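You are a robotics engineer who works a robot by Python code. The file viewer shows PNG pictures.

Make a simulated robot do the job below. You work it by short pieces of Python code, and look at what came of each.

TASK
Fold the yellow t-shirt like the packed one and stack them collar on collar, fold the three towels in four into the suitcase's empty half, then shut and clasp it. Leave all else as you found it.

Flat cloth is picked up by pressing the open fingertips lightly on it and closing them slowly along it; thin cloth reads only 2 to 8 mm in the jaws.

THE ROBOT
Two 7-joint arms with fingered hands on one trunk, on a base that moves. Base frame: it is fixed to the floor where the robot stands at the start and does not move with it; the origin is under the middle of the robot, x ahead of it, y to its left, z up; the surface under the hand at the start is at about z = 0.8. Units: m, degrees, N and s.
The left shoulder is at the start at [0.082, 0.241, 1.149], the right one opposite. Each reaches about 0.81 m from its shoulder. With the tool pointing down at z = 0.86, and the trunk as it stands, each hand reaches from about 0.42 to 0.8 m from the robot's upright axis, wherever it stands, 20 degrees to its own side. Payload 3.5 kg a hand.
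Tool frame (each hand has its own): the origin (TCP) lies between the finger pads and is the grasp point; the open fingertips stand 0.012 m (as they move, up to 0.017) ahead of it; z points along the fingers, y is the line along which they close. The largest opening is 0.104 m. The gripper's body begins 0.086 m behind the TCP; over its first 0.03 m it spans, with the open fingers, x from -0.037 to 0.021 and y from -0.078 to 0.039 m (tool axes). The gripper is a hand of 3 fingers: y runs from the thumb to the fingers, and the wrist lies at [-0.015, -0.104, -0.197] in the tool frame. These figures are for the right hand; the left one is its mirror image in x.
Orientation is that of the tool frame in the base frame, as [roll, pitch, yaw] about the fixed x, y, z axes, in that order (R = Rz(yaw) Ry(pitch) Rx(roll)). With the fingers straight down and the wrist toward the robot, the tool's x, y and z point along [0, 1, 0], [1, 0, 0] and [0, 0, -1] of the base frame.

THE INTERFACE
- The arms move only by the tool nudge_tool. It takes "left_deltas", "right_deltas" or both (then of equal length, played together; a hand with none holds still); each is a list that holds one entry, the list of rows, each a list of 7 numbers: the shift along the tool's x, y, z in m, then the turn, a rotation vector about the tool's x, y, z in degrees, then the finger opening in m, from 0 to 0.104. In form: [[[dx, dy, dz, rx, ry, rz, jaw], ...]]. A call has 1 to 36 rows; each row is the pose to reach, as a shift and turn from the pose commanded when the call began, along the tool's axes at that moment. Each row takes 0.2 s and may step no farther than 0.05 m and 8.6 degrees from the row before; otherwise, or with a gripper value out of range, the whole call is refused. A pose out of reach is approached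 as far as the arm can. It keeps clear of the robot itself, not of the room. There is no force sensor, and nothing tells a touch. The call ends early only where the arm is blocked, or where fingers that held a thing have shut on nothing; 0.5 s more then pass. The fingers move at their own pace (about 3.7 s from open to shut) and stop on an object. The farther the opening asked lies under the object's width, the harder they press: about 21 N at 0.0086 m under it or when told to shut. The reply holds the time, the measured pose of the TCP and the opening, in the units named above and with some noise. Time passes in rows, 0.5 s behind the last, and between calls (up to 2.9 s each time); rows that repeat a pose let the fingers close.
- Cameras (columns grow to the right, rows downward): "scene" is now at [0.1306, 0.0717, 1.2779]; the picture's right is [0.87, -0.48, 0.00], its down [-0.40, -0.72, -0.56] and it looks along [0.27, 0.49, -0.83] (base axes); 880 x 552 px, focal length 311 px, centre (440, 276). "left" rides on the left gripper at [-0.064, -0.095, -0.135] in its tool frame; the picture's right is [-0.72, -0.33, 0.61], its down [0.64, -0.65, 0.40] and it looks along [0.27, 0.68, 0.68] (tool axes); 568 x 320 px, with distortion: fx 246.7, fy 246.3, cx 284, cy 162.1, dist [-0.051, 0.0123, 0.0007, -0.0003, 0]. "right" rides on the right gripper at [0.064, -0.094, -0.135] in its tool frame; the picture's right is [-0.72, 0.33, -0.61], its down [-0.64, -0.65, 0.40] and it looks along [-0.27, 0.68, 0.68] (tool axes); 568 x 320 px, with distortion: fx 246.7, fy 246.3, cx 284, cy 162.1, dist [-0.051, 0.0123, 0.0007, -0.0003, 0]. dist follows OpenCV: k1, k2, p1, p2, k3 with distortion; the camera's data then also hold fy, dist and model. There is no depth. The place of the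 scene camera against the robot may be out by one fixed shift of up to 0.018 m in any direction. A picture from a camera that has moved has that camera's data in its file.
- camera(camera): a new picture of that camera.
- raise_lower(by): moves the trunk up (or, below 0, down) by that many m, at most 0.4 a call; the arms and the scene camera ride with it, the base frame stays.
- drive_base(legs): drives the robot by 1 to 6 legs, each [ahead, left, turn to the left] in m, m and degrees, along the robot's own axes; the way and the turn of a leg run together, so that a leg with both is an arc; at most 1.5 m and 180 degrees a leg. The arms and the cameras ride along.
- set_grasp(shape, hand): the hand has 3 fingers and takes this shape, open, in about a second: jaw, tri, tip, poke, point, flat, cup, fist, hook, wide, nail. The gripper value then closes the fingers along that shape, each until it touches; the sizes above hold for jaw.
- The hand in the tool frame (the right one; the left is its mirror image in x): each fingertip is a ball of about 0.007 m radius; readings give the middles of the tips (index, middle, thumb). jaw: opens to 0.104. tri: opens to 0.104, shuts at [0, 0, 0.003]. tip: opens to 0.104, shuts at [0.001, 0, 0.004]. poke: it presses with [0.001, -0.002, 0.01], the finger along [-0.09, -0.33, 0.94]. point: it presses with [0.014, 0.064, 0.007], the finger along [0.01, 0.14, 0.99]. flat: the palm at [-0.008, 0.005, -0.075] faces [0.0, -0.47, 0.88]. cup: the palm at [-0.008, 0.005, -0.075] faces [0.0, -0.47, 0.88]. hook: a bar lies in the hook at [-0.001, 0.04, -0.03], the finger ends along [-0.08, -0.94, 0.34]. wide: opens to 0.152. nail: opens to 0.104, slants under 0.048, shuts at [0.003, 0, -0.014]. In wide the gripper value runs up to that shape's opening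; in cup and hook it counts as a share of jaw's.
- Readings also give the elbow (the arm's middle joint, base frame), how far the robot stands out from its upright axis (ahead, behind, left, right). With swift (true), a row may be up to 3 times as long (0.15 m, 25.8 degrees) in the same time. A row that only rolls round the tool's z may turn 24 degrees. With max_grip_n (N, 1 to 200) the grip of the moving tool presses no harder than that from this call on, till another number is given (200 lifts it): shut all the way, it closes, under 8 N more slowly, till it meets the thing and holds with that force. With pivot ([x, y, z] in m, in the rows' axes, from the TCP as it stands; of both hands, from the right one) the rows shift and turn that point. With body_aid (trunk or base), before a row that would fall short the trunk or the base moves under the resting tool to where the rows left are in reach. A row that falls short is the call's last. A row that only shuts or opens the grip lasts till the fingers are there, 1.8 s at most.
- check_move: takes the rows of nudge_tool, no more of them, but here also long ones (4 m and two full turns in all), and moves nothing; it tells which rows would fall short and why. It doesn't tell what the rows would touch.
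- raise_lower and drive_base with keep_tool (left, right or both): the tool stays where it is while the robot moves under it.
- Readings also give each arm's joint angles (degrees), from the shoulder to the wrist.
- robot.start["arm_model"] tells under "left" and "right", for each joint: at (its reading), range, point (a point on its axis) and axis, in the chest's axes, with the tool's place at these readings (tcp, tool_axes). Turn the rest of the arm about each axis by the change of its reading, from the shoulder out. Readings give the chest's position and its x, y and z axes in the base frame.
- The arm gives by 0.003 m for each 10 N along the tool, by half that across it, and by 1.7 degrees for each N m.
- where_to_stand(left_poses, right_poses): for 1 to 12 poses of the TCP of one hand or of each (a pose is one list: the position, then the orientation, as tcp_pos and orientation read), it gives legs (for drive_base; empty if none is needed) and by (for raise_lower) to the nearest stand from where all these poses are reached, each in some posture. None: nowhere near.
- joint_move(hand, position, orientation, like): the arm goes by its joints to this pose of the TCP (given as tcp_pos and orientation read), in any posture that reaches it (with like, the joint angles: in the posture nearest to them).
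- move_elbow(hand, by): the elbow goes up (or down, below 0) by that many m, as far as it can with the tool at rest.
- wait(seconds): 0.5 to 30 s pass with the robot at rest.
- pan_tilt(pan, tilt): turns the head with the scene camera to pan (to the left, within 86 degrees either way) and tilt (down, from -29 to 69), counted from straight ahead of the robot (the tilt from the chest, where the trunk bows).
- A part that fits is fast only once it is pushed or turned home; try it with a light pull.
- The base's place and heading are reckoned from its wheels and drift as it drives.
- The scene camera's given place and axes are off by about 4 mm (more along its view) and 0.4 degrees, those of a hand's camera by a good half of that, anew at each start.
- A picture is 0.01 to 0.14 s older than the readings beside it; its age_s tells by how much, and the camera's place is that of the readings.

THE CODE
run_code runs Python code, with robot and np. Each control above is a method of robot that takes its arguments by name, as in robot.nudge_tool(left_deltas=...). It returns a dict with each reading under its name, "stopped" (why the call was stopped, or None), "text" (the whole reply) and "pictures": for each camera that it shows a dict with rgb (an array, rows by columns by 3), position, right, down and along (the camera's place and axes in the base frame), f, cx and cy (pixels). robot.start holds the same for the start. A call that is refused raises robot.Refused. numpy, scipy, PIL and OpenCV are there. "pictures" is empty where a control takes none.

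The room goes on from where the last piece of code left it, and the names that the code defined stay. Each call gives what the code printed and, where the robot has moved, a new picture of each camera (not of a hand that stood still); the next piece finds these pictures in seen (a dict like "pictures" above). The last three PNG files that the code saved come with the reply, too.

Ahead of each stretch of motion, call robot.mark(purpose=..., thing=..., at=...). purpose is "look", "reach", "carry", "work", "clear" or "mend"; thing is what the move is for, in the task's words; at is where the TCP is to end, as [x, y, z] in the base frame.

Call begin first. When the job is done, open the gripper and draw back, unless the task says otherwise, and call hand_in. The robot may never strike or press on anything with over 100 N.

Request:
begin()

```text
The code runs in /workdir/runs/start0.
t: 0.0
left_tcp_pos: [0.3547, 0.4295, 0.9979]
left_orientation: [-180.0, 0.0, 89.9]
left_width: 0.1037
left_shape: jaw
left_fingertips: [[-0.0061, 0.0579, 0.0026], [0.0111, 0.0591, 0.0035], [-0.0006, -0.059, 0.0014]]
left_joint angles: [-32.1, 63.9, 67.1, 136.7, 77.1, -84.6, 22.1]
left_elbow: [0.018, 0.523, 1.061]
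right_tcp_pos: [0.4876, 0.0642, 1.0156]
right_orientation: [179.9, 0.0, 90.1]
right_width: 0.1037
right_shape: jaw
right_fingertips: [[0.006, 0.0578, 0.0024], [-0.0103, 0.0587, 0.0049], [-0.0002, -0.0597, 0.0016]]
right_joint angles: [105.2, 3.2, -83.3, 98.6, -121.1, 98.4, -89.0]
right_elbow: [0.384, -0.229, 1.18]
trunk travel left (down, up): [-0.247, 0.507]
robot x, y, heading: [0.0027, -0.004, -0.1]
stands out: [0.56, 0.24, 0.59, 0.3]
chest position: [0.0627, -0.0, 1.1526]
chest axes: [[0.9847, 0.0, -0.1741], [0.0, 1.0, 0.0], [0.1741, 0.0, 0.9847]]
head pan, tilt: [61.0, 55.9]
at 0 s; pictures: scene, right, left
```

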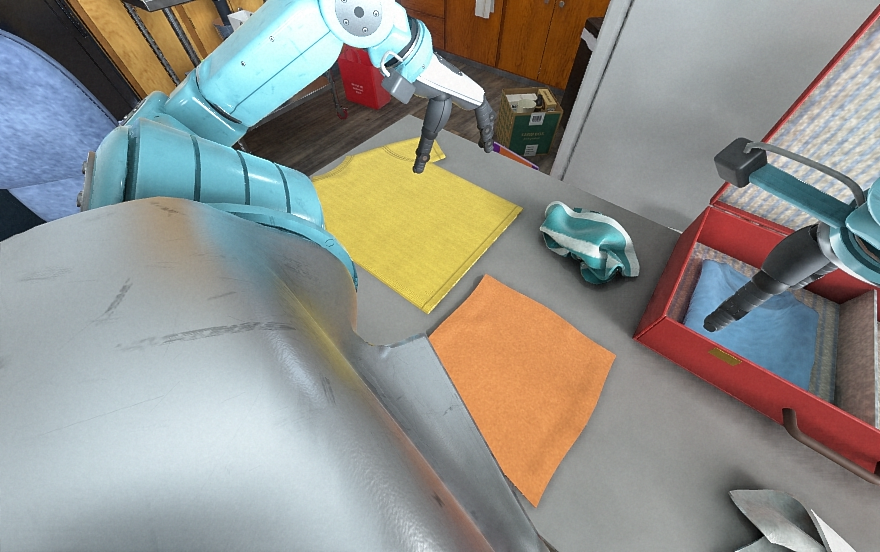

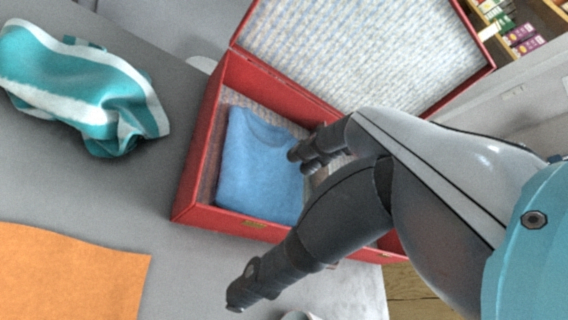

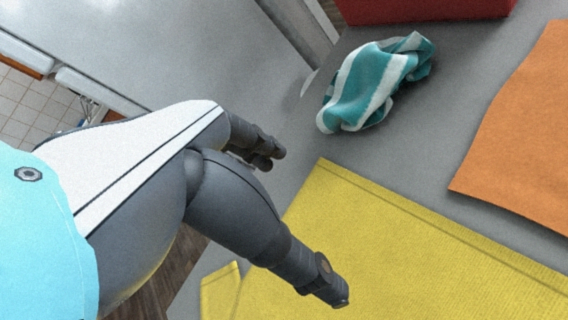

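```python
import numpy as np, cv2, json
from PIL import Image
print(robot.start.keys())
print(robot.start['arm_model'])
for k,v in robot.start['pictures'].items():
    print(k,{a:(b if a!='rgb' else b.shape) for a,b in v.items()})
S0=robot.start['pictures']
def save(p,name,scale=1,crop=None):
    im=p['rgb'] if isinstance(p,dict) else p
    if crop: im=im[crop[1]:crop[3],crop[0]:crop[2]]
    if scale!=1: im=cv2.resize(im,None,fx=scale,fy=scale,interpolation=cv2.INTER_CUBIC)
    Image.fromarray(im).save(name)
robot.mark(purpose="look",thing="table with suitcase, t-shirt and towels",at=[0.4876,0.0642,1.0156])
r=robot.pan_tilt(pan=0,tilt=50)
print(r['text'])
print(r['pictures'].keys())
```

```text
dict_keys(['stopped', 'text', 't', 'left_tcp_pos', 'left_orientation', 'left_width', 'left_shape', 'left_fingertips', 'left_joint angles', 'left_elbow', 'right_tcp_pos', 'right_orientation', 'right_width', 'right_shape', 'right_fingertips', 'right_joint angles', 'right_elbow', 'trunk travel left (down, up)', 'robot x, y, heading', 'stands out', 'chest position', 'chest axes', 'head pan, tilt', 'pictures', 'arm_model'])
{'left': {'at': [-32.06, 63.87, 67.07, 136.7, 77.15, -84.56, 22.09], 'range': [[-66.0, 170.0], [-23.0, 147.0], [-147.0, 147.0], [2.0, 144.0], [-164.0, 164.0], [-115.0, 115.0], [-172.0, 172.0]], 'point': [[0.02, 0.1735, 0.0], [0.02, 0.2405, 0.0], [-0.0012, 0.3218, -0.0338], [-0.0284, 0.5229, -0.0984], [0.0452, 0.5157, -0.041], [0.1773, 0.4447, 0.0745], [0.2175, 0.4446, 0.037]], 'axis': [[0.0, -1.0, 0.0], [0.8475, 0.0, -0.5308], [0.2338, -0.8978, 0.3733], [0.5948, -0.1716, -0.7853], [-0.6976, 0.3752, -0.6104], [-0.2571, -0.9263, -0.2756], [-0.7319, 0.0004, 0.6815]], 'slides': [False, False, False, False, False, False, False], 'tcp': [0.3145, 0.4295, -0.1015], 'tool_axes':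 [[0.001, 1.0, 0.0004], [0.9847, -0.001, 0.1744], [0.1744, 0.0003, -0.9847]]}, 'right': {'at': [105.25, 3.22, -83.3, 98.58, -121.06, 98.43, -89.03], 'range': [[-66.0, 170.0], [-23.0, 147.0], [-147.0, 147.0], [2.0, 144.0], [-164.0, 164.0], [-115.0, 115.0], [-172.0, 172.0]], 'point': [[0.02, -0.1735, 0.0], [0.02, -0.2405, 0.0], [0.1072, -0.2456, 0.0238], [0.3112, -0.2289, 0.0829], [0.3279, -0.1382, 0.0986], [0.305, 0.049, 0.115], [0.3453, 0.0491, 0.0775]], 'axis': [[0.0, -1.0, 0.0], [0.263, 0.0, -0.9648], [0.9633, -0.0561, 0.2626], [-0.2675, -0.1164, 0.9565], [-0.1209, 0.9889, 0.0866], [-0.6808, -0.0191, -0.7322], [0.7323, 0.001, -0.6809]], 'slides': [False, False, False, False, False, False, False], 'tcp': [0.4423, 0.0642, -0.061], 'tool_axes': [[-0.0022, 1.0, -0.0009], [0.9846, 0.0023, 0.1751], [0.1751, -0.0005, -0.9846]]}}
scene {'position': array([0.1306, 0.0717, 1.2779]), 'right': array([ 0.8748, -0.4844,  0.    ]), 'down': array([-0.4009, -0.724 , -0.5613]), 'along': array([ 0.2719,  0.4911, -0.8276]), 'f': 310.9, 'cx': 440.0, 'cy': 276.0, 'age_s': 0.127, 'rgb': (552, 880, 3)}
right {'position': array([0.3931, 0.1278, 1.1499]), 'right': array([ 0.3266, -0.7186,  0.614 ]), 'down': array([-0.6511, -0.642 , -0.4049]), 'along': array([ 0.6851, -0.2676, -0.6776]), 'f': 246.7, 'cx': 284.0, 'cy': 162.1, 'fy': 246.3, 'dist': array([-0.051 ,  0.0123,  0.0007, -0.0003,  0.    ]), 'model': 'radial', 'age_s': 0.137, 'rgb': (320, 568, 3)}
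left {'position': array([0.2595, 0.3663, 1.1326]), 'right': array([-0.3271, -0.7184, -0.614 ]), 'down': array([-0.6515,  0.642 , -0.4041]), 'along': array([ 0.6845,  0.2678, -0.678 ]), 'f': 246.7, 'cx': 284.0, 'cy': 162.1, 'fy': 246.3, 'dist': array([-0.051 ,  0.0123,  0.0007, -0.0003,  0.    ]), 'model': 'radial', 'age_s': 0.121, 'rgb': (320, 568, 3)}
t: 1.7
left_tcp_pos: [0.3547, 0.4295, 0.9979]
left_orientation: [-180.0, 0.0, 89.9]
left_width: 0.1037
left_shape: jaw
left_fingertips: [[-0.0061, 0.0579, 0.0026], [0.0111, 0.0591, 0.0035], [-0.0006, -0.059, 0.0014]]
left_joint angles: [-32.1, 63.9, 67.1, 136.7, 77.1, -84.6, 22.1]
left_elbow: [0.018, 0.523, 1.061]
right_tcp_pos: [0.4876, 0.0643, 1.0156]
right_orientation: [179.9, 0.0, 90.1]
right_width: 0.1037
right_shape: jaw
right_fingertips: [[0.006, 0.0578, 0.0024], [-0.0103, 0.0587, 0.0049], [-0.0002, -0.0597, 0.0016]]
right_joint angles: [105.2, 3.2, -83.3, 98.6, -121.1, 98.4, -89.0]
right_elbow: [0.384, -0.229, 1.18]
trunk travel left (down, up): [-0.247, 0.507]
robot x, y, heading: [0.0027, -0.004, -0.1]
stands out: [0.56, 0.24, 0.59, 0.3]
chest position: [0.0627, -0.0, 1.1526]
chest axes: [[0.9847, 0.0, -0.1741], [0.0, 1.0, 0.0], [0.1741, 0.0, 0.9847]]
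head pan, tilt: [0.1, 50.0]
dict_keys([])
at 2 s; pictures: scene
```

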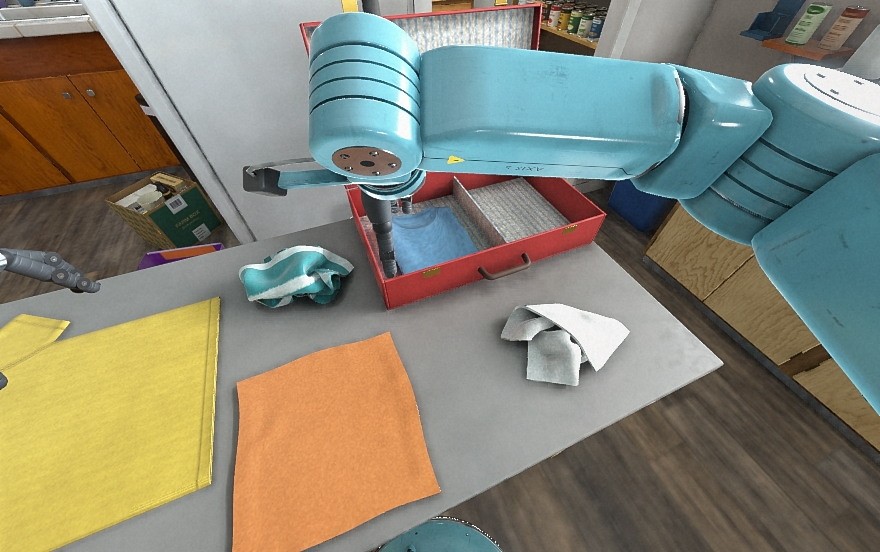

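```python
from scipy.spatial.transform import Rotation as Rot
def ray(p,u,v):
    if 'dist' in p:
        K=np.array([[p['f'],0,p['cx']],[0,p['fy'],p['cy']],[0,0,1]])
        x,y=cv2.undistortPoints(np.array([[[u,v]]],float),K,np.array(p['dist']))[0,0]
    else:
        x=(u-p['cx'])/p['f'];y=(v-p['cy'])/p['f']
    d=np.array(p['along'])+x*np.array(p['right'])+y*np.array(p['down'])
    return np.array(p['position']),d/np.linalg.norm(d)
def onz(p,u,v,z):
    o,d=ray(p,u,v); return o+d*(z-o[2])/d[2]
def proj(p,P):
    P=np.asarray(P,float); Q=P-np.array(p['position'])
    X=Q@np.array(p['right']);Y=Q@np.array(p['down']);Z=Q@np.array(p['along'])
    Zs=np.where(Z>1e-3,Z,np.nan)
    x=X/Zs;y=Y/Zs
    if 'dist' in p:
        k1,k2,p1,p2,k3=p['dist'];r2=x*x+y*y
        r2=np.where(r2<3,r2,np.nan)
        c=1+k1*r2+k2*r2*r2
        x,y=x*c+2*p1*x*y+p2*(r2+2*x*x),y*c+p1*(r2+2*y*y)+2*p2*x*y
        return np.stack([x*p['f']+p['cx'],y*p['fy']+p['cy']],-1)
    return np.stack([x*p['f']+p['cx'],y*p['f']+p['cy']],-1)
def tri(*obs):
    A=np.zeros((3,3));b=np.zeros(3);rs=[]
    for p,u,v in obs:
        o,d=ray(p,u,v);M=np.eye(3)-np.outer(d,d);A+=M;b+=M@o;rs.append((o,M))
    X=np.linalg.solve(A,b)
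    return X,[float(np.linalg.norm(M@(X-o))) for o,M in rs]
np.set_printoptions(precision=4,suppress=True,linewidth=160)
P1=seen['scene']
print({a:b for a,b in P1.items() if a!='rgb'})
save(P1,'a.png',2,(220,150,660,420))
save(S0['right'],'b.png',2.5)
save(S0['left'],'c.png',2.5)
print(tri((P1,389,333),(S0['scene'],615,354),(S0['right'],151,255),(S0['left'],550,19)))
print(tri((P1,219,297),(S0['scene'],522,208),(S0['left'],321,157)))
print(tri((P1,237,382),(S0['scene'],484,275),(S0['left'],448,188)))
```

```text
{'position': array([0.1803, 0.    , 1.2867]), 'right': array([ 0.0009, -1.    ,  0.    ]), 'down': array([-0.7658, -0.0007, -0.6431]), 'along': array([ 0.6431,  0.0006, -0.7658]), 'f': 310.9, 'cx': 440.0, 'cy': 276.0, 'age_s': 0.134}
(array([0.4654, 0.0905, 0.7966]), [0.0056554420786934225, 0.0040756169985413605, 0.0048417395137377115, 0.0057954771038844066])
(array([0.5381, 0.4298, 0.7978]), [0.0008438178698238876, 0.004239907132290153, 0.004966287790836321])
(array([0.3694, 0.3225, 0.7962]), [0.0023935024002705563, 0.0066525043795463, 0.005741644168280698])
at 2 s; pictures: a.png, b.png, c.png
```

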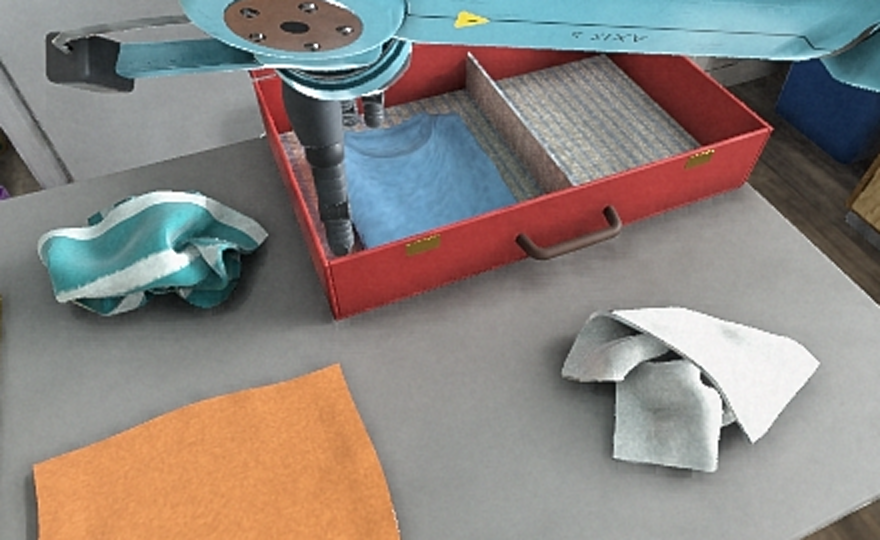

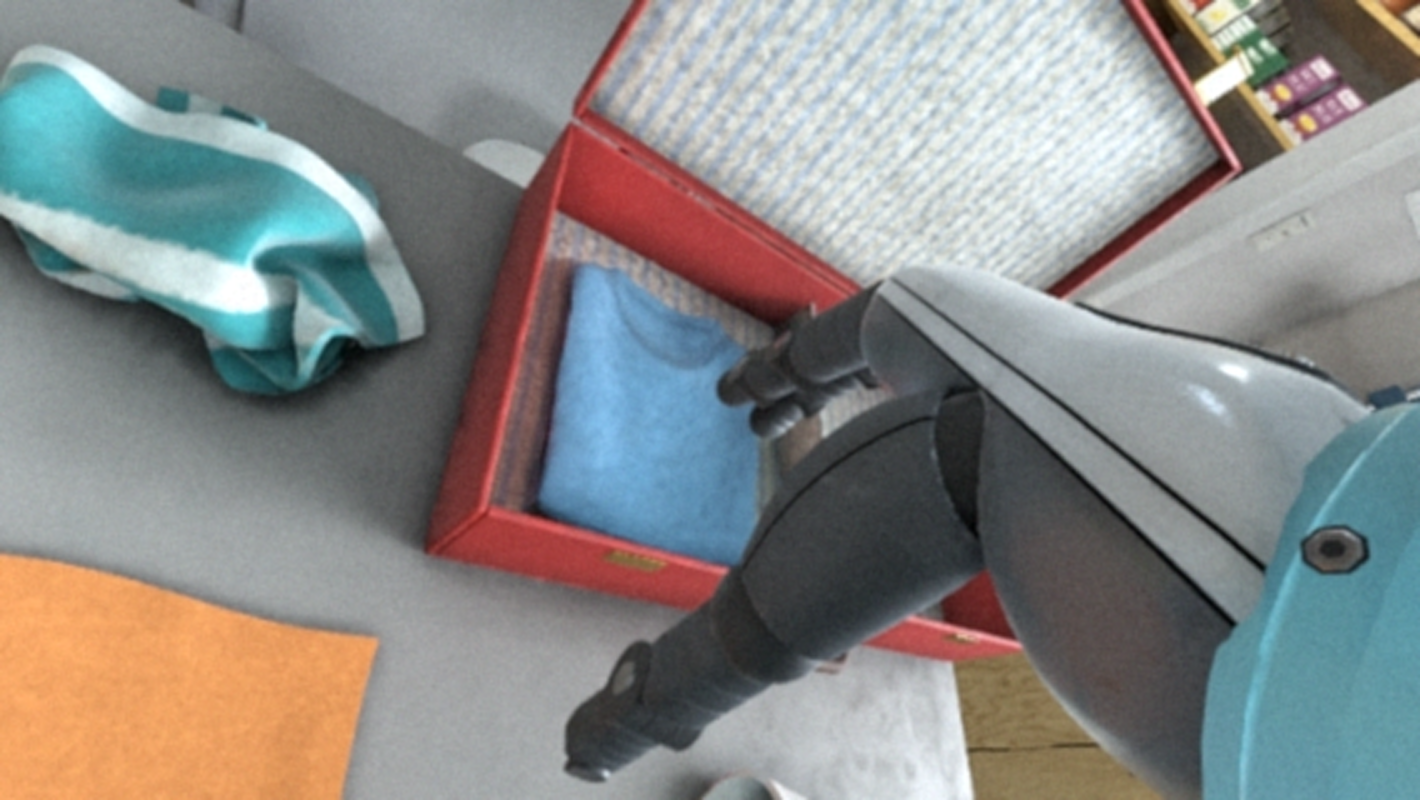

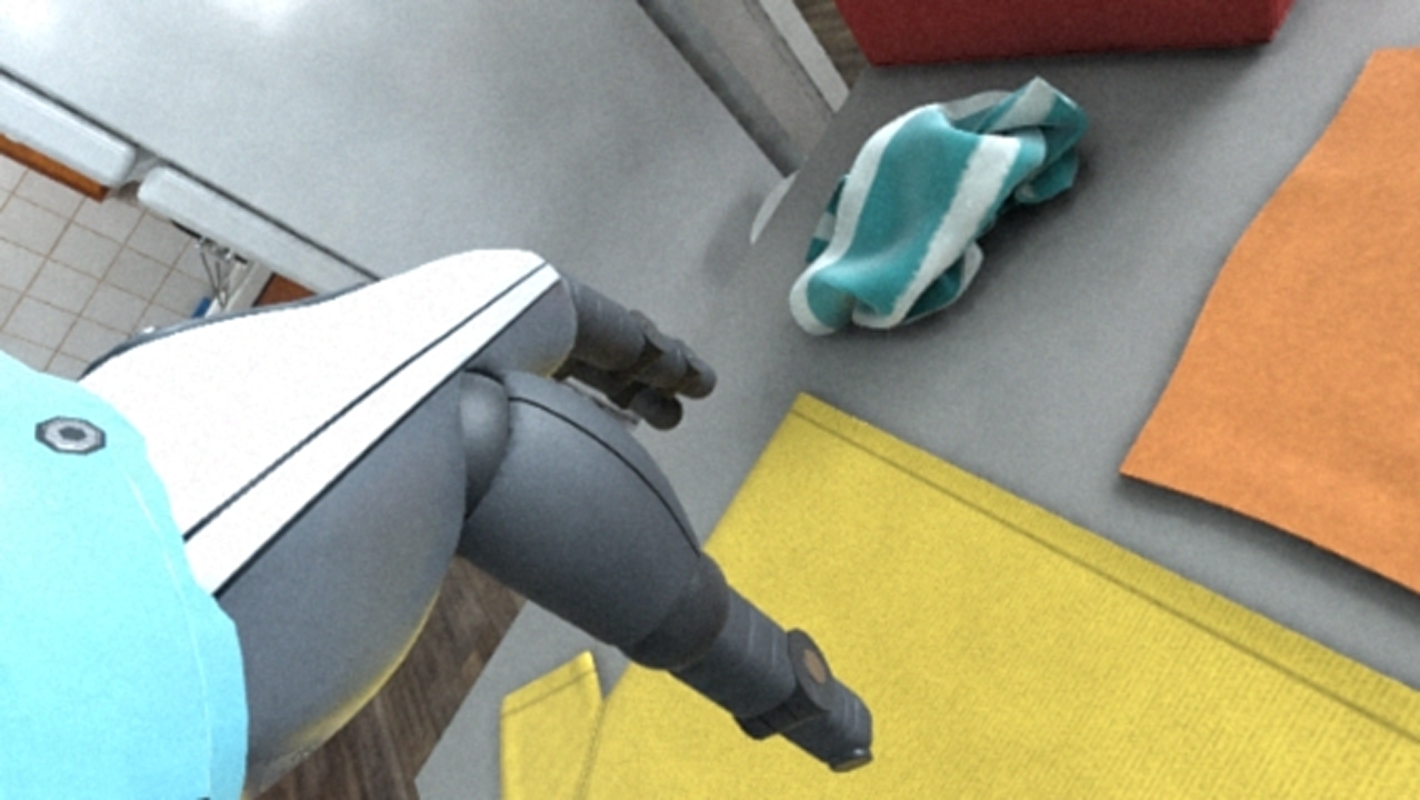

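```python
ZT=0.795
def ortho(p,z=None,xr=(-0.1,1.0),yr=(-0.7,1.1),res=0.0015,T=None,grid=0.1,name=None,pts=None):
    z=ZT if z is None else z
    xs=np.arange(xr[1],xr[0],-res);ys=np.arange(yr[1],yr[0],-res)
    X,Y=np.meshgrid(xs,ys,indexing='ij')
    P=np.stack([X,Y,np.full_like(X,z)],-1)
    if T is not None: P=P@T[:3,:3].T+T[:3,3]
    uv=np.nan_to_num(proj(p,P),nan=-10).astype(np.float32)
    im=cv2.remap(p['rgb'],uv[...,0],uv[...,1],cv2.INTER_CUBIC,borderValue=(0,0,0)).copy()
    if grid:
        ov=im.copy()
        for x in np.arange(np.ceil(xr[0]/grid)*grid,xr[1],grid):
            r=int(round((xr[1]-x)/res));cv2.line(ov,(0,r),(im.shape[1],r),(255,255,255),1)
        for y in np.arange(np.ceil(yr[0]/grid)*grid,yr[1],grid):
            c=int(round((yr[1]-y)/res));cv2.line(ov,(c,0),(c,im.shape[0]),(255,255,255),1)
        im=cv2.addWeighted(im,0.7,ov,0.3,0)
        for x in np.arange(np.ceil(xr[0]/grid)*grid,xr[1],grid):
            r=int(round((xr[1]-x)/res));cv2.putText(im,'%.2f'%x,(2,r-2),0,0.4,(255,0,255),1)
        for y in np.arange(np.ceil(yr[0]/grid)*grid,yr[1],grid):
            c=int(round((yr[1]-y)/res));cv2.putText(im,'%.2f'%y,(c+2,12),0,0.4,(255,0,255),1)
    if pts is not None:
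        for q in pts: cv2.circle(im,(int(round((yr[1]-q[1])/res)),int(round((xr[1]-q[0])/res))),3,(255,0,0),-1)
    if name: Image.fromarray(im).save(name)
    return im
ortho(P1,name='a.png');ortho(S0['scene'],name='b.png',yr=(-0.5,1.3))
for uv in [(723,364),(596,241),(380,548),(0,300),(350,219)]: print(onz(P1,*uv,ZT))
print(onz(S0['scene'],411,114,ZT))
```

```text
[ 0.4019 -0.472   0.795 ]
[ 0.6978 -0.3553  0.795 ]
[0.1703 0.0714 0.795 ]
[0.5317 0.8537 0.795 ]
[0.7747 0.2202 0.795 ]
[0.4908 0.8961 0.795 ]
at 2 s; pictures: a.png, b.png
```

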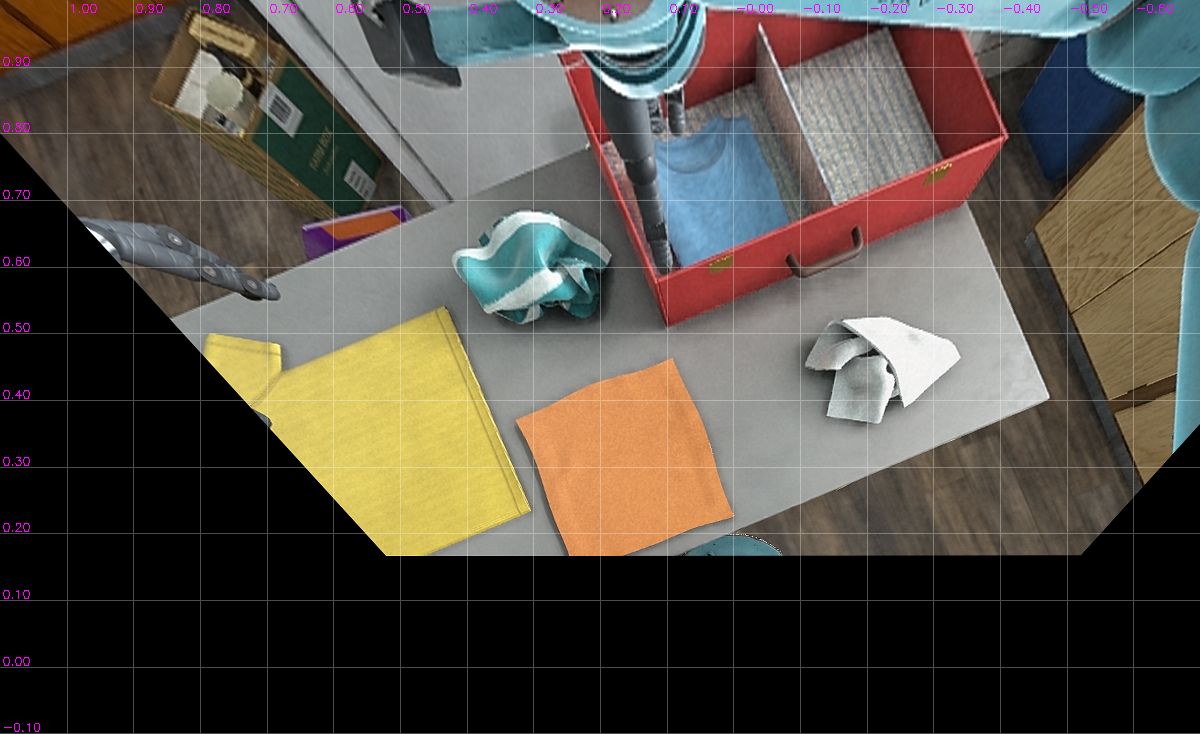

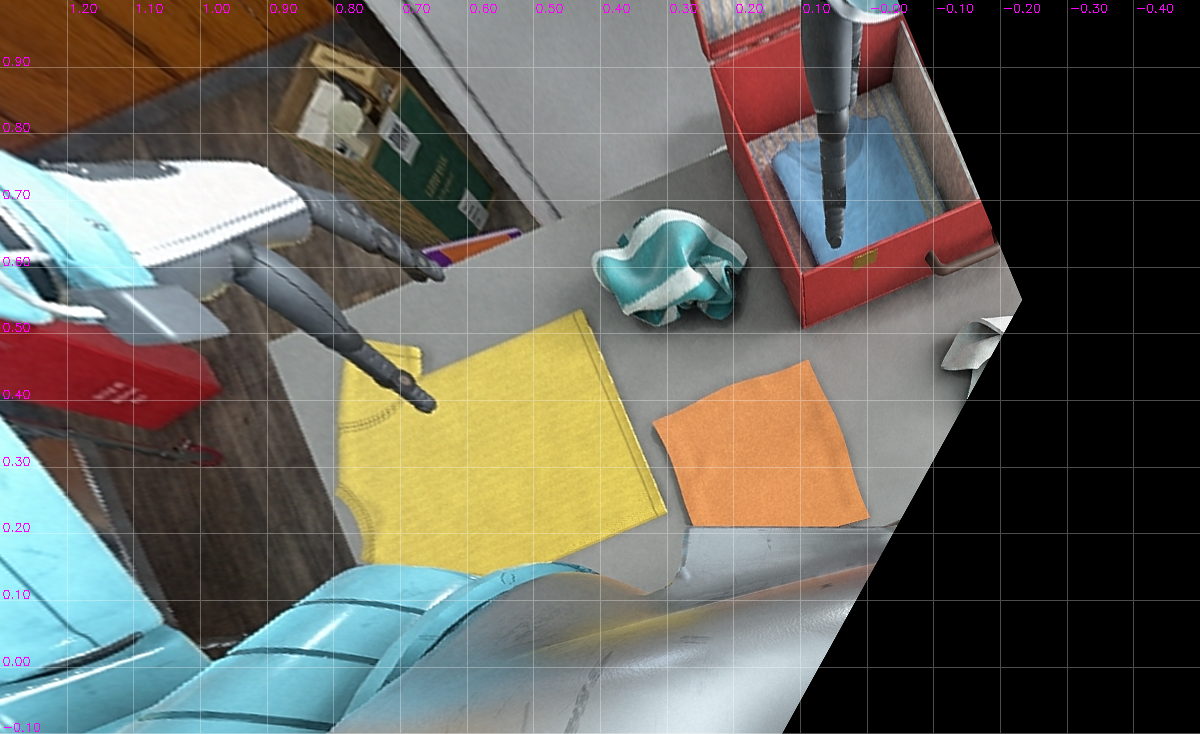

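```python
robot.mark(purpose="look",thing="free floor round the table",at=[0.4876,0.0642,1.0156])
robot.pan_tilt(pan=-85,tilt=40); PR=robot.camera(camera='scene')['pictures']['scene']; save(PR,'a.png')
robot.pan_tilt(pan=85,tilt=30); PL=robot.camera(camera='scene')['pictures']['scene']; save(PL,'b.png')
```

```text
at 7 s; pictures: scene, a.png, b.png
```

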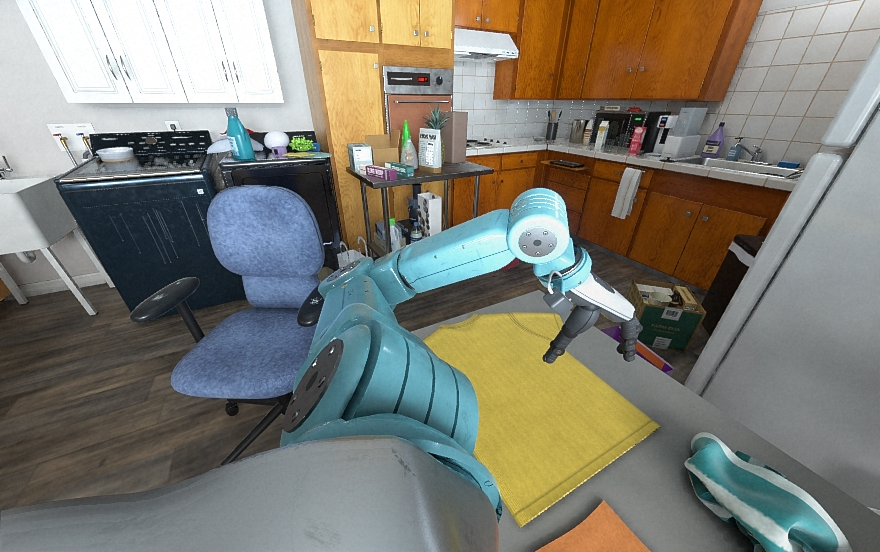

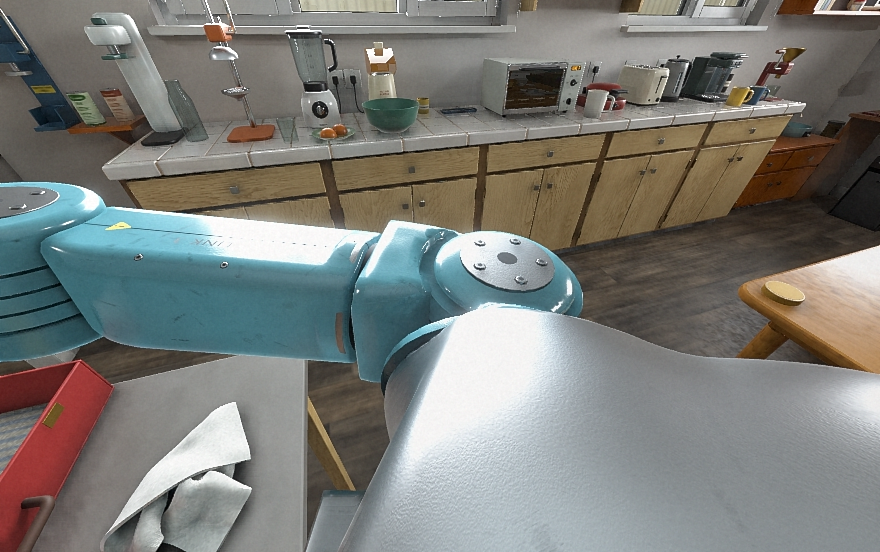

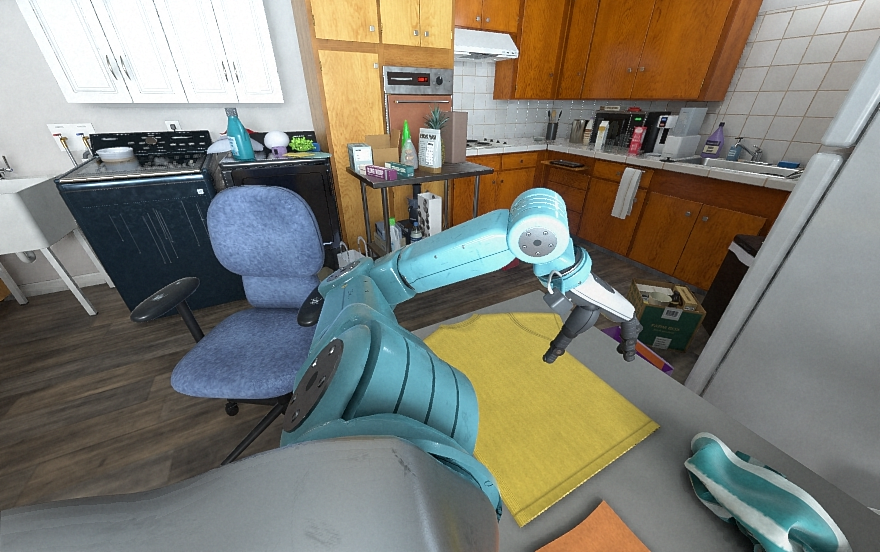

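```python
TH=np.radians(23.1)
TT=np.eye(4);TT[:3,:3]=Rot.from_euler('z',TH).as_matrix()
def t2b(p): p=np.asarray(p,float); return p@TT[:3,:3].T
def b2t(p): p=np.asarray(p,float); return p@TT[:3,:3]
for nm,p,uv,z in [('chair seat front',PL,(172,380),0.48),('seat fr2',PL,(290,398),0.48),('arm',PL,(132,317),0.68),('arm2',PL,(305,322),0.68),('caster',PL,(232,414),0.0),('back',PL,(270,187),1.0),('wood corner',PR,(740,293),0.75),('wood corner',PR,(740,293),0.45),('wood e',PR,(880,245),0.75),('wood e2',PR,(880,372),0.75),('leg',PR,(355,490),0.1),('cab',PR,(580,245),0.0)]:
    q=onz(p,*uv,z);print(nm,q,b2t(q))
ortho(PL,z=0.48,xr=(-1.2,1.0),yr=(-0.2,2.2),res=0.003,T=TT,grid=0.2,name='a.png')
ortho(PR,z=0.75,xr=(-1.4,0.8),yr=(-1.8,0.4),res=0.003,T=TT,grid=0.2,name='b.png')
ortho(PL,xr=(0.15,0.85),yr=(0.1,0.75),res=0.0007,T=TT,grid=0.05,name='c.png')
```

```text
chair seat front [-0.7473  0.928   0.48  ] [-0.3233  1.1468  0.48  ]
seat fr2 [-0.321   0.8164  0.48  ] [0.025  0.8769 0.48  ]
arm [-0.8542  1.0286  0.68  ] [-0.3822  1.2813  0.68  ]
arm2 [-0.2688  0.9496  0.68  ] [0.1253 0.9789 0.68  ]
caster [-0.809   1.1517  0.    ] [-0.2923  1.3768  0.    ]
back [-0.4769  1.4434  1.    ] [0.1276 1.5148 1.    ]
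wood corner [-0.6267 -0.7548  0.75  ] [-0.8726 -0.4484  0.75  ]
wood corner [-1.0205 -1.1102  0.45  ] [-1.3743 -0.6208  0.45  ]
wood e [-1.2083 -1.026   0.75  ] [-1.514  -0.4697  0.75  ]
wood e2 [-0.7571 -0.5316  0.75  ] [-0.9049 -0.192   0.75  ]
leg [ 0.4081 -0.407   0.1   ] [ 0.2157 -0.5345  0.1   ]
cab [-0.7689 -2.0917  0.    ] [-1.5279 -1.6223  0.    ]
at 7 s; pictures: a.png, b.png, c.png
```

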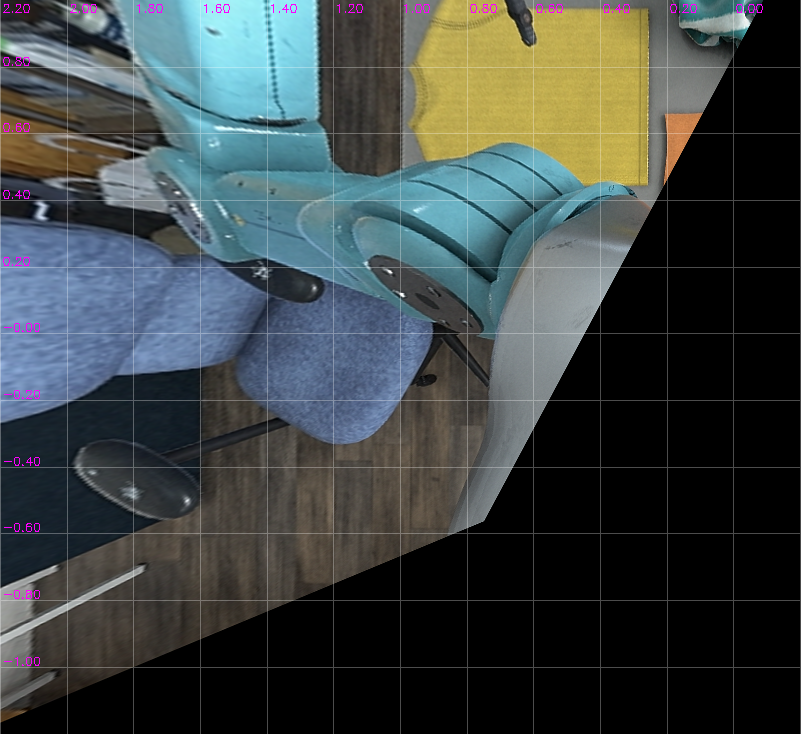

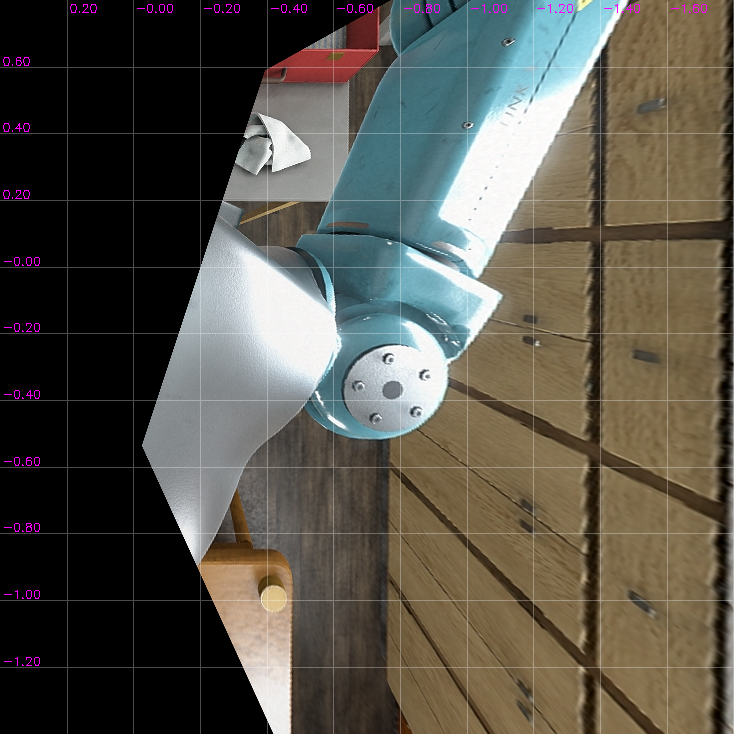

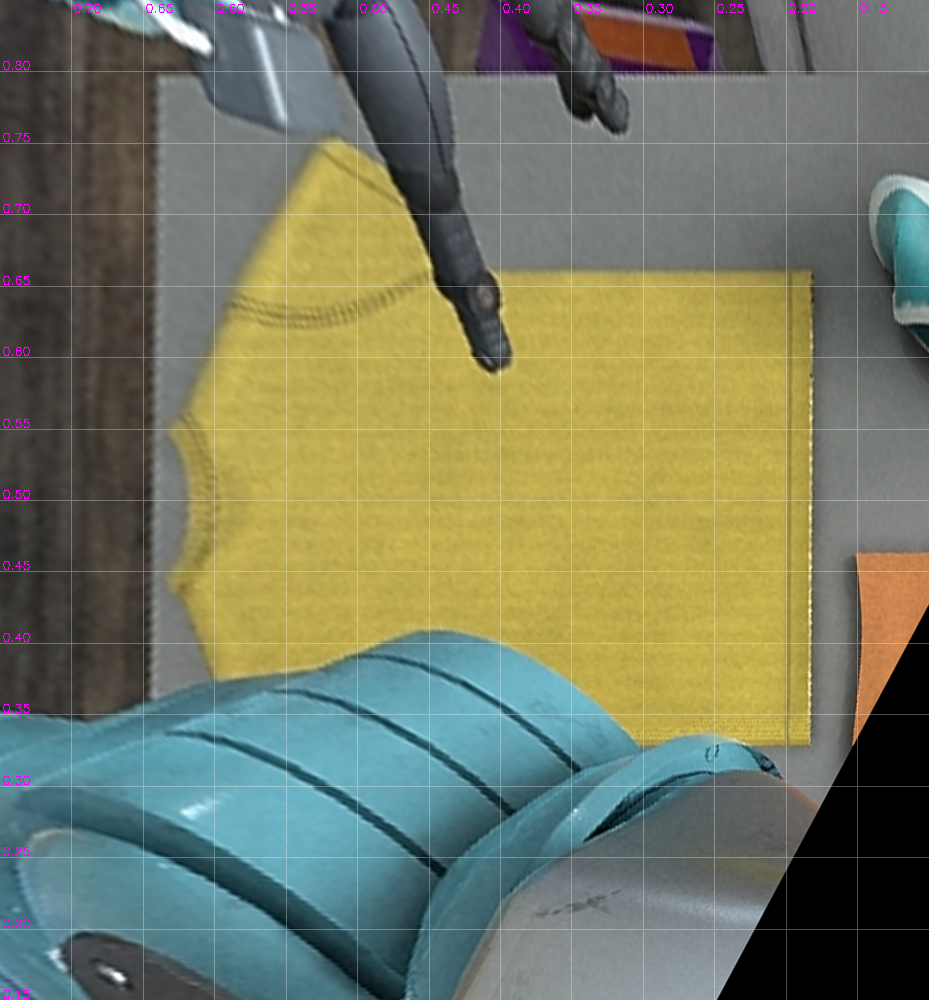

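```python
from scipy.optimize import least_squares
AM=robot.start['arm_model']
def rodr(a,th):
    a=np.asarray(a,float);a=a/np.linalg.norm(a);K=np.array([[0,-a[2],a[1]],[a[2],0,-a[0]],[-a[1],a[0],0]])
    return np.eye(3)+np.sin(th)*K+(1-np.cos(th))*K@K
def fk(h,q,full=False):
    m=AM[h];R=np.eye(3);t=np.zeros(3);pts=[];axs=[]
    for i in range(7):
        p=np.array(m['point'][i]);pts.append(R@p+t);axs.append(R@np.array(m['axis'][i]))
        Ri=rodr(m['axis'][i],np.radians(q[i]-m['at'][i]))
        t=R@(p-Ri@p)+t;R=R@Ri
    P=R@np.array(m['tcp'])+t;Rt=R@np.array(m['tool_axes']).T
    return (P,Rt,np.array(pts),np.array(axs)) if full else (P,Rt)
def chest(r): return np.array(r['chest position']),np.array(r['chest axes']).T
def ik(h,P,R,C,q0,w=0.0,it=60,margin=4):
    cp,cR=C;Pc=cR.T@(np.asarray(P)-cp);Rc=cR.T@R
    rg=np.array(AM[h]['range']);lo=rg[:,0]+margin;hi=rg[:,1]-margin;mid=rg.mean(1);half=(rg[:,1]-rg[:,0])/2
    q=np.clip(np.array(q0,float),lo,hi)
    for k in range(it):
        p,Rr,pts,axs=fk(h,q,True)
        e=np.r_[Pc-p,0.3*Rot.from_matrix(Rc@Rr.T).as_rotvec()]
        J=np.vstack([np.cross(axs,p-pts).T,0.3*axs.T])
        free=np.ones(7)
        for _ in range(3):
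            Jf=J*free
            Ji=Jf.T@np.linalg.inv(Jf@Jf.T+1e-4*np.eye(6))
            dq=Ji@e
            if w and k<it-15: dq+= (np.eye(7)-Ji@Jf)@(-w*free*((q-mid)/half)**5)
            dq=np.degrees(dq);s=np.abs(dq).max()
            if s>15:dq*=15/s
            bad=((q+dq<lo)|(q+dq>hi))&(free>0)&((np.abs(q-lo)<1e-6)|(np.abs(q-hi)<1e-6))
            if not bad.any():break
            free[bad]=0
        q=np.clip(q+dq,lo,hi)
        if not w and np.linalg.norm(e)<1e-4:break
    p,Rr,pts,axs=fk(h,q,True)
    err=np.linalg.norm(np.r_[Pc-p,0.3*Rot.from_matrix(Rc@Rr.T).as_rotvec()])
    return q,err,cR@pts[3]+cp
def eul(o): return Rot.from_euler('xyz',o,degrees=True).as_matrix()
def toeul(R): return Rot.from_matrix(R).as_euler('xyz',degrees=True)
RD=eul([180,0,90])
def Rz(a): return Rot.from_euler('z',a,degrees=True).as_matrix()
def Ry(a): return Rot.from_euler('y',a,degrees=True).as_matrix()
def Rx(a): return Rot.from_euler('x',a,degrees=True).as_matrix()
C0=chest(robot.start)
for h in ['left','right']:
    P,R,pts,axs=fk(h,AM[h]['at'],True);print(h,np.linalg.norm(pts[3]-pts[1]),np.linalg.norm(pts[5]-pts[3]), R.T@(pts[5]-P),R.T@axs[6])
import time;t=time.time()
qL=AM['left']['at']
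for dz in [0,0.1,0.2]:
  C=(C0[0]+[0,0,dz],C0[1])
  for y in [0.0,0.12,0.22]:
    s=''
    for x in np.arange(0.25,0.85,0.05):
        q,e,el=ik('left',[x,y,0.81],RD,C,[20,50,20,100,60,-60,20],w=0.3)
        s+=' %.2f:%s'%(x,'ok' if e<2e-3 else '--')
    print(dz,y,s)
q,e,el=ik('left',[0.5,0.15,0.81],RD,C0,qL,w=0.3);print(q,e,el)
print(time.time()-t)
```

```text
left 0.3029436911374786 0.2798609297490452 [ 0.0151 -0.1044 -0.1972] [-0.0001 -0.6018 -0.7987]
right 0.3029924256479029 0.2798164755692559 [-0.0151 -0.1044 -0.1973] [0.     0.6018 0.7986]
0 0.0  0.25:ok 0.30:ok 0.35:ok 0.40:ok 0.45:ok 0.50:ok 0.55:ok 0.60:ok 0.65:ok 0.70:ok 0.75:-- 0.80:--
0 0.12  0.25:-- 0.30:-- 0.35:-- 0.40:ok 0.45:ok 0.50:ok 0.55:ok 0.60:ok 0.65:ok 0.70:ok 0.75:-- 0.80:--
0 0.22  0.25:-- 0.30:-- 0.35:-- 0.40:ok 0.45:ok 0.50:ok 0.55:ok 0.60:ok 0.65:ok 0.70:ok 0.75:ok 0.80:--
0.1 0.0  0.25:ok 0.30:ok 0.35:ok 0.40:ok 0.45:ok 0.50:ok 0.55:ok 0.60:ok 0.65:ok 0.70:-- 0.75:-- 0.80:--
0.1 0.12  0.25:ok 0.30:ok 0.35:ok 0.40:ok 0.45:ok 0.50:ok 0.55:ok 0.60:ok 0.65:ok 0.70:ok 0.75:-- 0.80:--
0.1 0.22  0.25:-- 0.30:ok 0.35:ok 0.40:ok 0.45:ok 0.50:ok 0.55:ok 0.60:ok 0.65:ok 0.70:ok 0.75:-- 0.80:--
0.2 0.0  0.25:ok 0.30:ok 0.35:ok 0.40:ok 0.45:ok 0.50:ok 0.55:ok 0.60:ok 0.65:-- 0.70:-- 0.75:-- 0.80:--
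0.2 0.12  0.25:ok 0.30:ok 0.35:ok 0.40:ok 0.45:ok 0.50:ok 0.55:ok 0.60:ok 0.65:-- 0.70:-- 0.75:-- 0.80:--
0.2 0.22  0.25:ok 0.30:ok 0.35:ok 0.40:ok 0.45:ok 0.50:ok 0.55:ok 0.60:ok 0.65:ok 0.70:-- 0.75:-- 0.80:--
[-62.     143.      41.4339 121.6391  35.0954 -51.7949 111.2439] 0.03597817102983642 [0.329  0.4068 1.2065]
2.1381516456604004
at 7 s; pictures: none, as the robot has not moved
```

```python
save(S0['scene'],'a.png',4,(620,190,880,450))
save(P1,'b.png',4,(340,160,620,320))
ims=[ortho(p,z=0.82,xr=(0.48,0.85),yr=(-0.40,-0.08),res=0.0007,T=TT,grid=0.05) for p in (P1,S0['scene'],S0['right'])]
Image.fromarray(np.hstack(ims)).save('c.png')
```

```text
at 7 s; pictures: a.png, b.png, c.png
```

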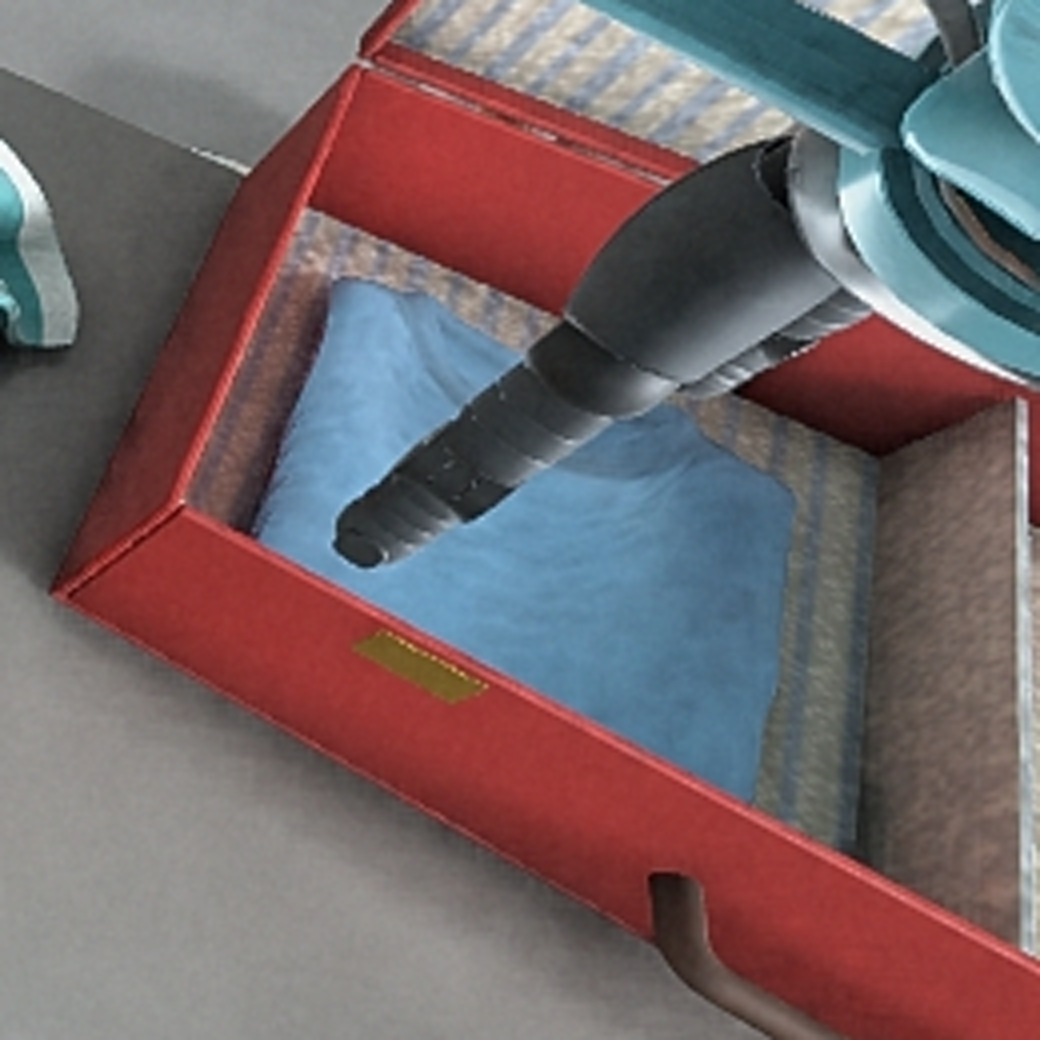

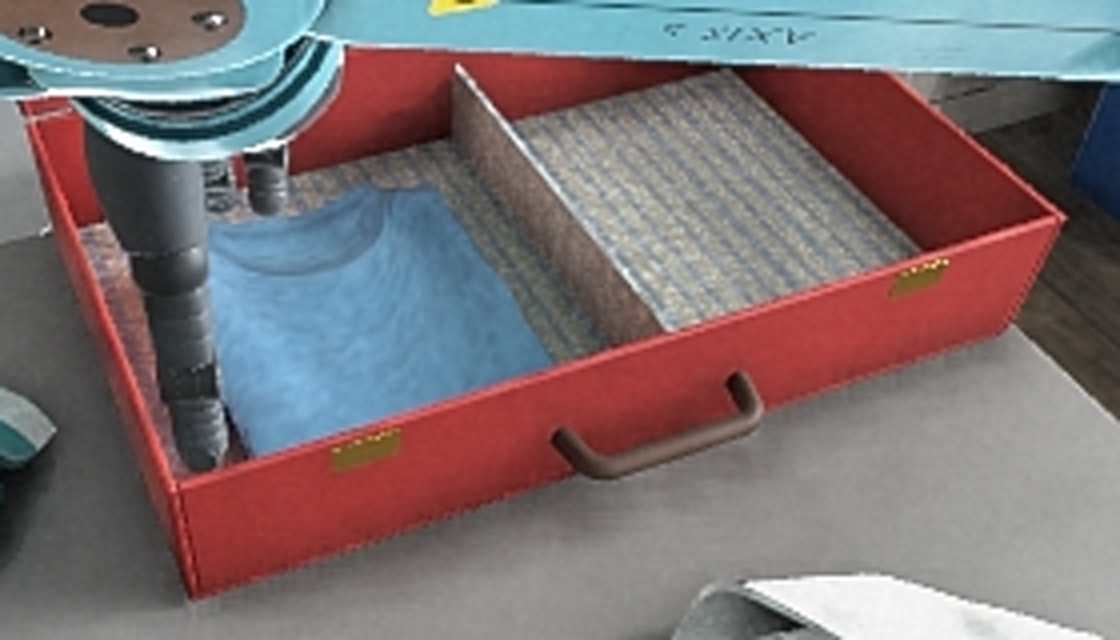

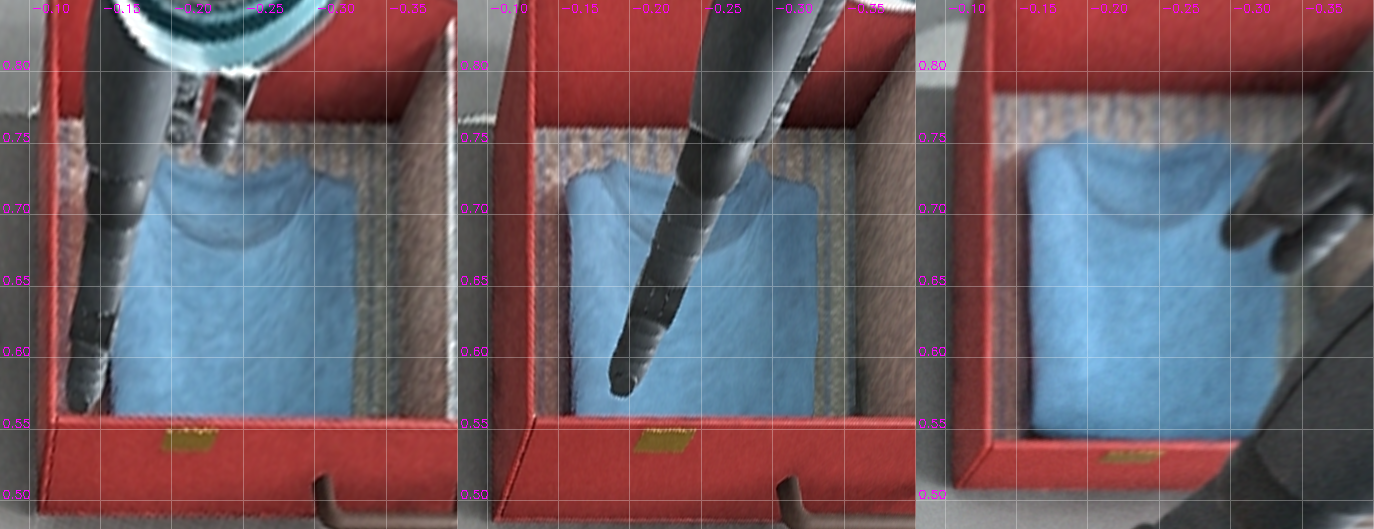

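```python
def tips(r,h): 
    R=eul(r[h+'_orientation']);return np.array(r[h+'_tcp_pos'])+np.array(r[h+'_fingertips'])@R.T
def cropmark(p,P,s=8,w=22):
    uv=proj(p,P);c=np.round(uv.mean(0)).astype(int)
    im=np.pad(p['rgb'],((w,w),(w,w),(0,0)))[c[1]:c[1]+2*w,c[0]:c[0]+2*w]
    im=cv2.resize(im,None,fx=s,fy=s,interpolation=cv2.INTER_CUBIC).copy()
    for u,Q in zip(uv,P):
        rad=0.007*p['f']/((Q-p['position'])@p['along'])
        cv2.circle(im,tuple(np.round((u-c+w+0.5)*s).astype(int).tolist()),int(rad*s),(255,0,0),1)
    return im,c-w
tl=tips(robot.start,'left');tr=tips(robot.start,'right')
L=[(S0['scene'],tl[2:]),(S0['scene'],tl[:2]),(S0['scene'],tr[2:]),(P1,tr[2:]),(P1,tr[:2]),(P1,tl[:2]),(PL,tl[2:]),(PL,tl[:2])]
o=[cropmark(*a) for a in L];print([x[1] for x in o])
Image.fromarray(np.vstack([np.hstack([x[0] for x in o[:4]]),np.hstack([x[0] for x in o[4:]])])).save('a.png')
L=[(S0['left'],tl[2:]),(S0['left'],tl[:2]),(S0['right'],tr[2:]),(S0['right'],tr[:2])]
o=[cropmark(*a,s=5,w=35) for a in L];Image.fromarray(np.hstack([x[0] for x in o])).save('b.png')
```

```text
[array([398, 139]), array([464, 117]), array([696, 290]), array([364, 242]), array([375, 182]), array([ 59, 262]), array([531, 330]), array([606, 325])]
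at 7 s; pictures: a.png, b.png
```

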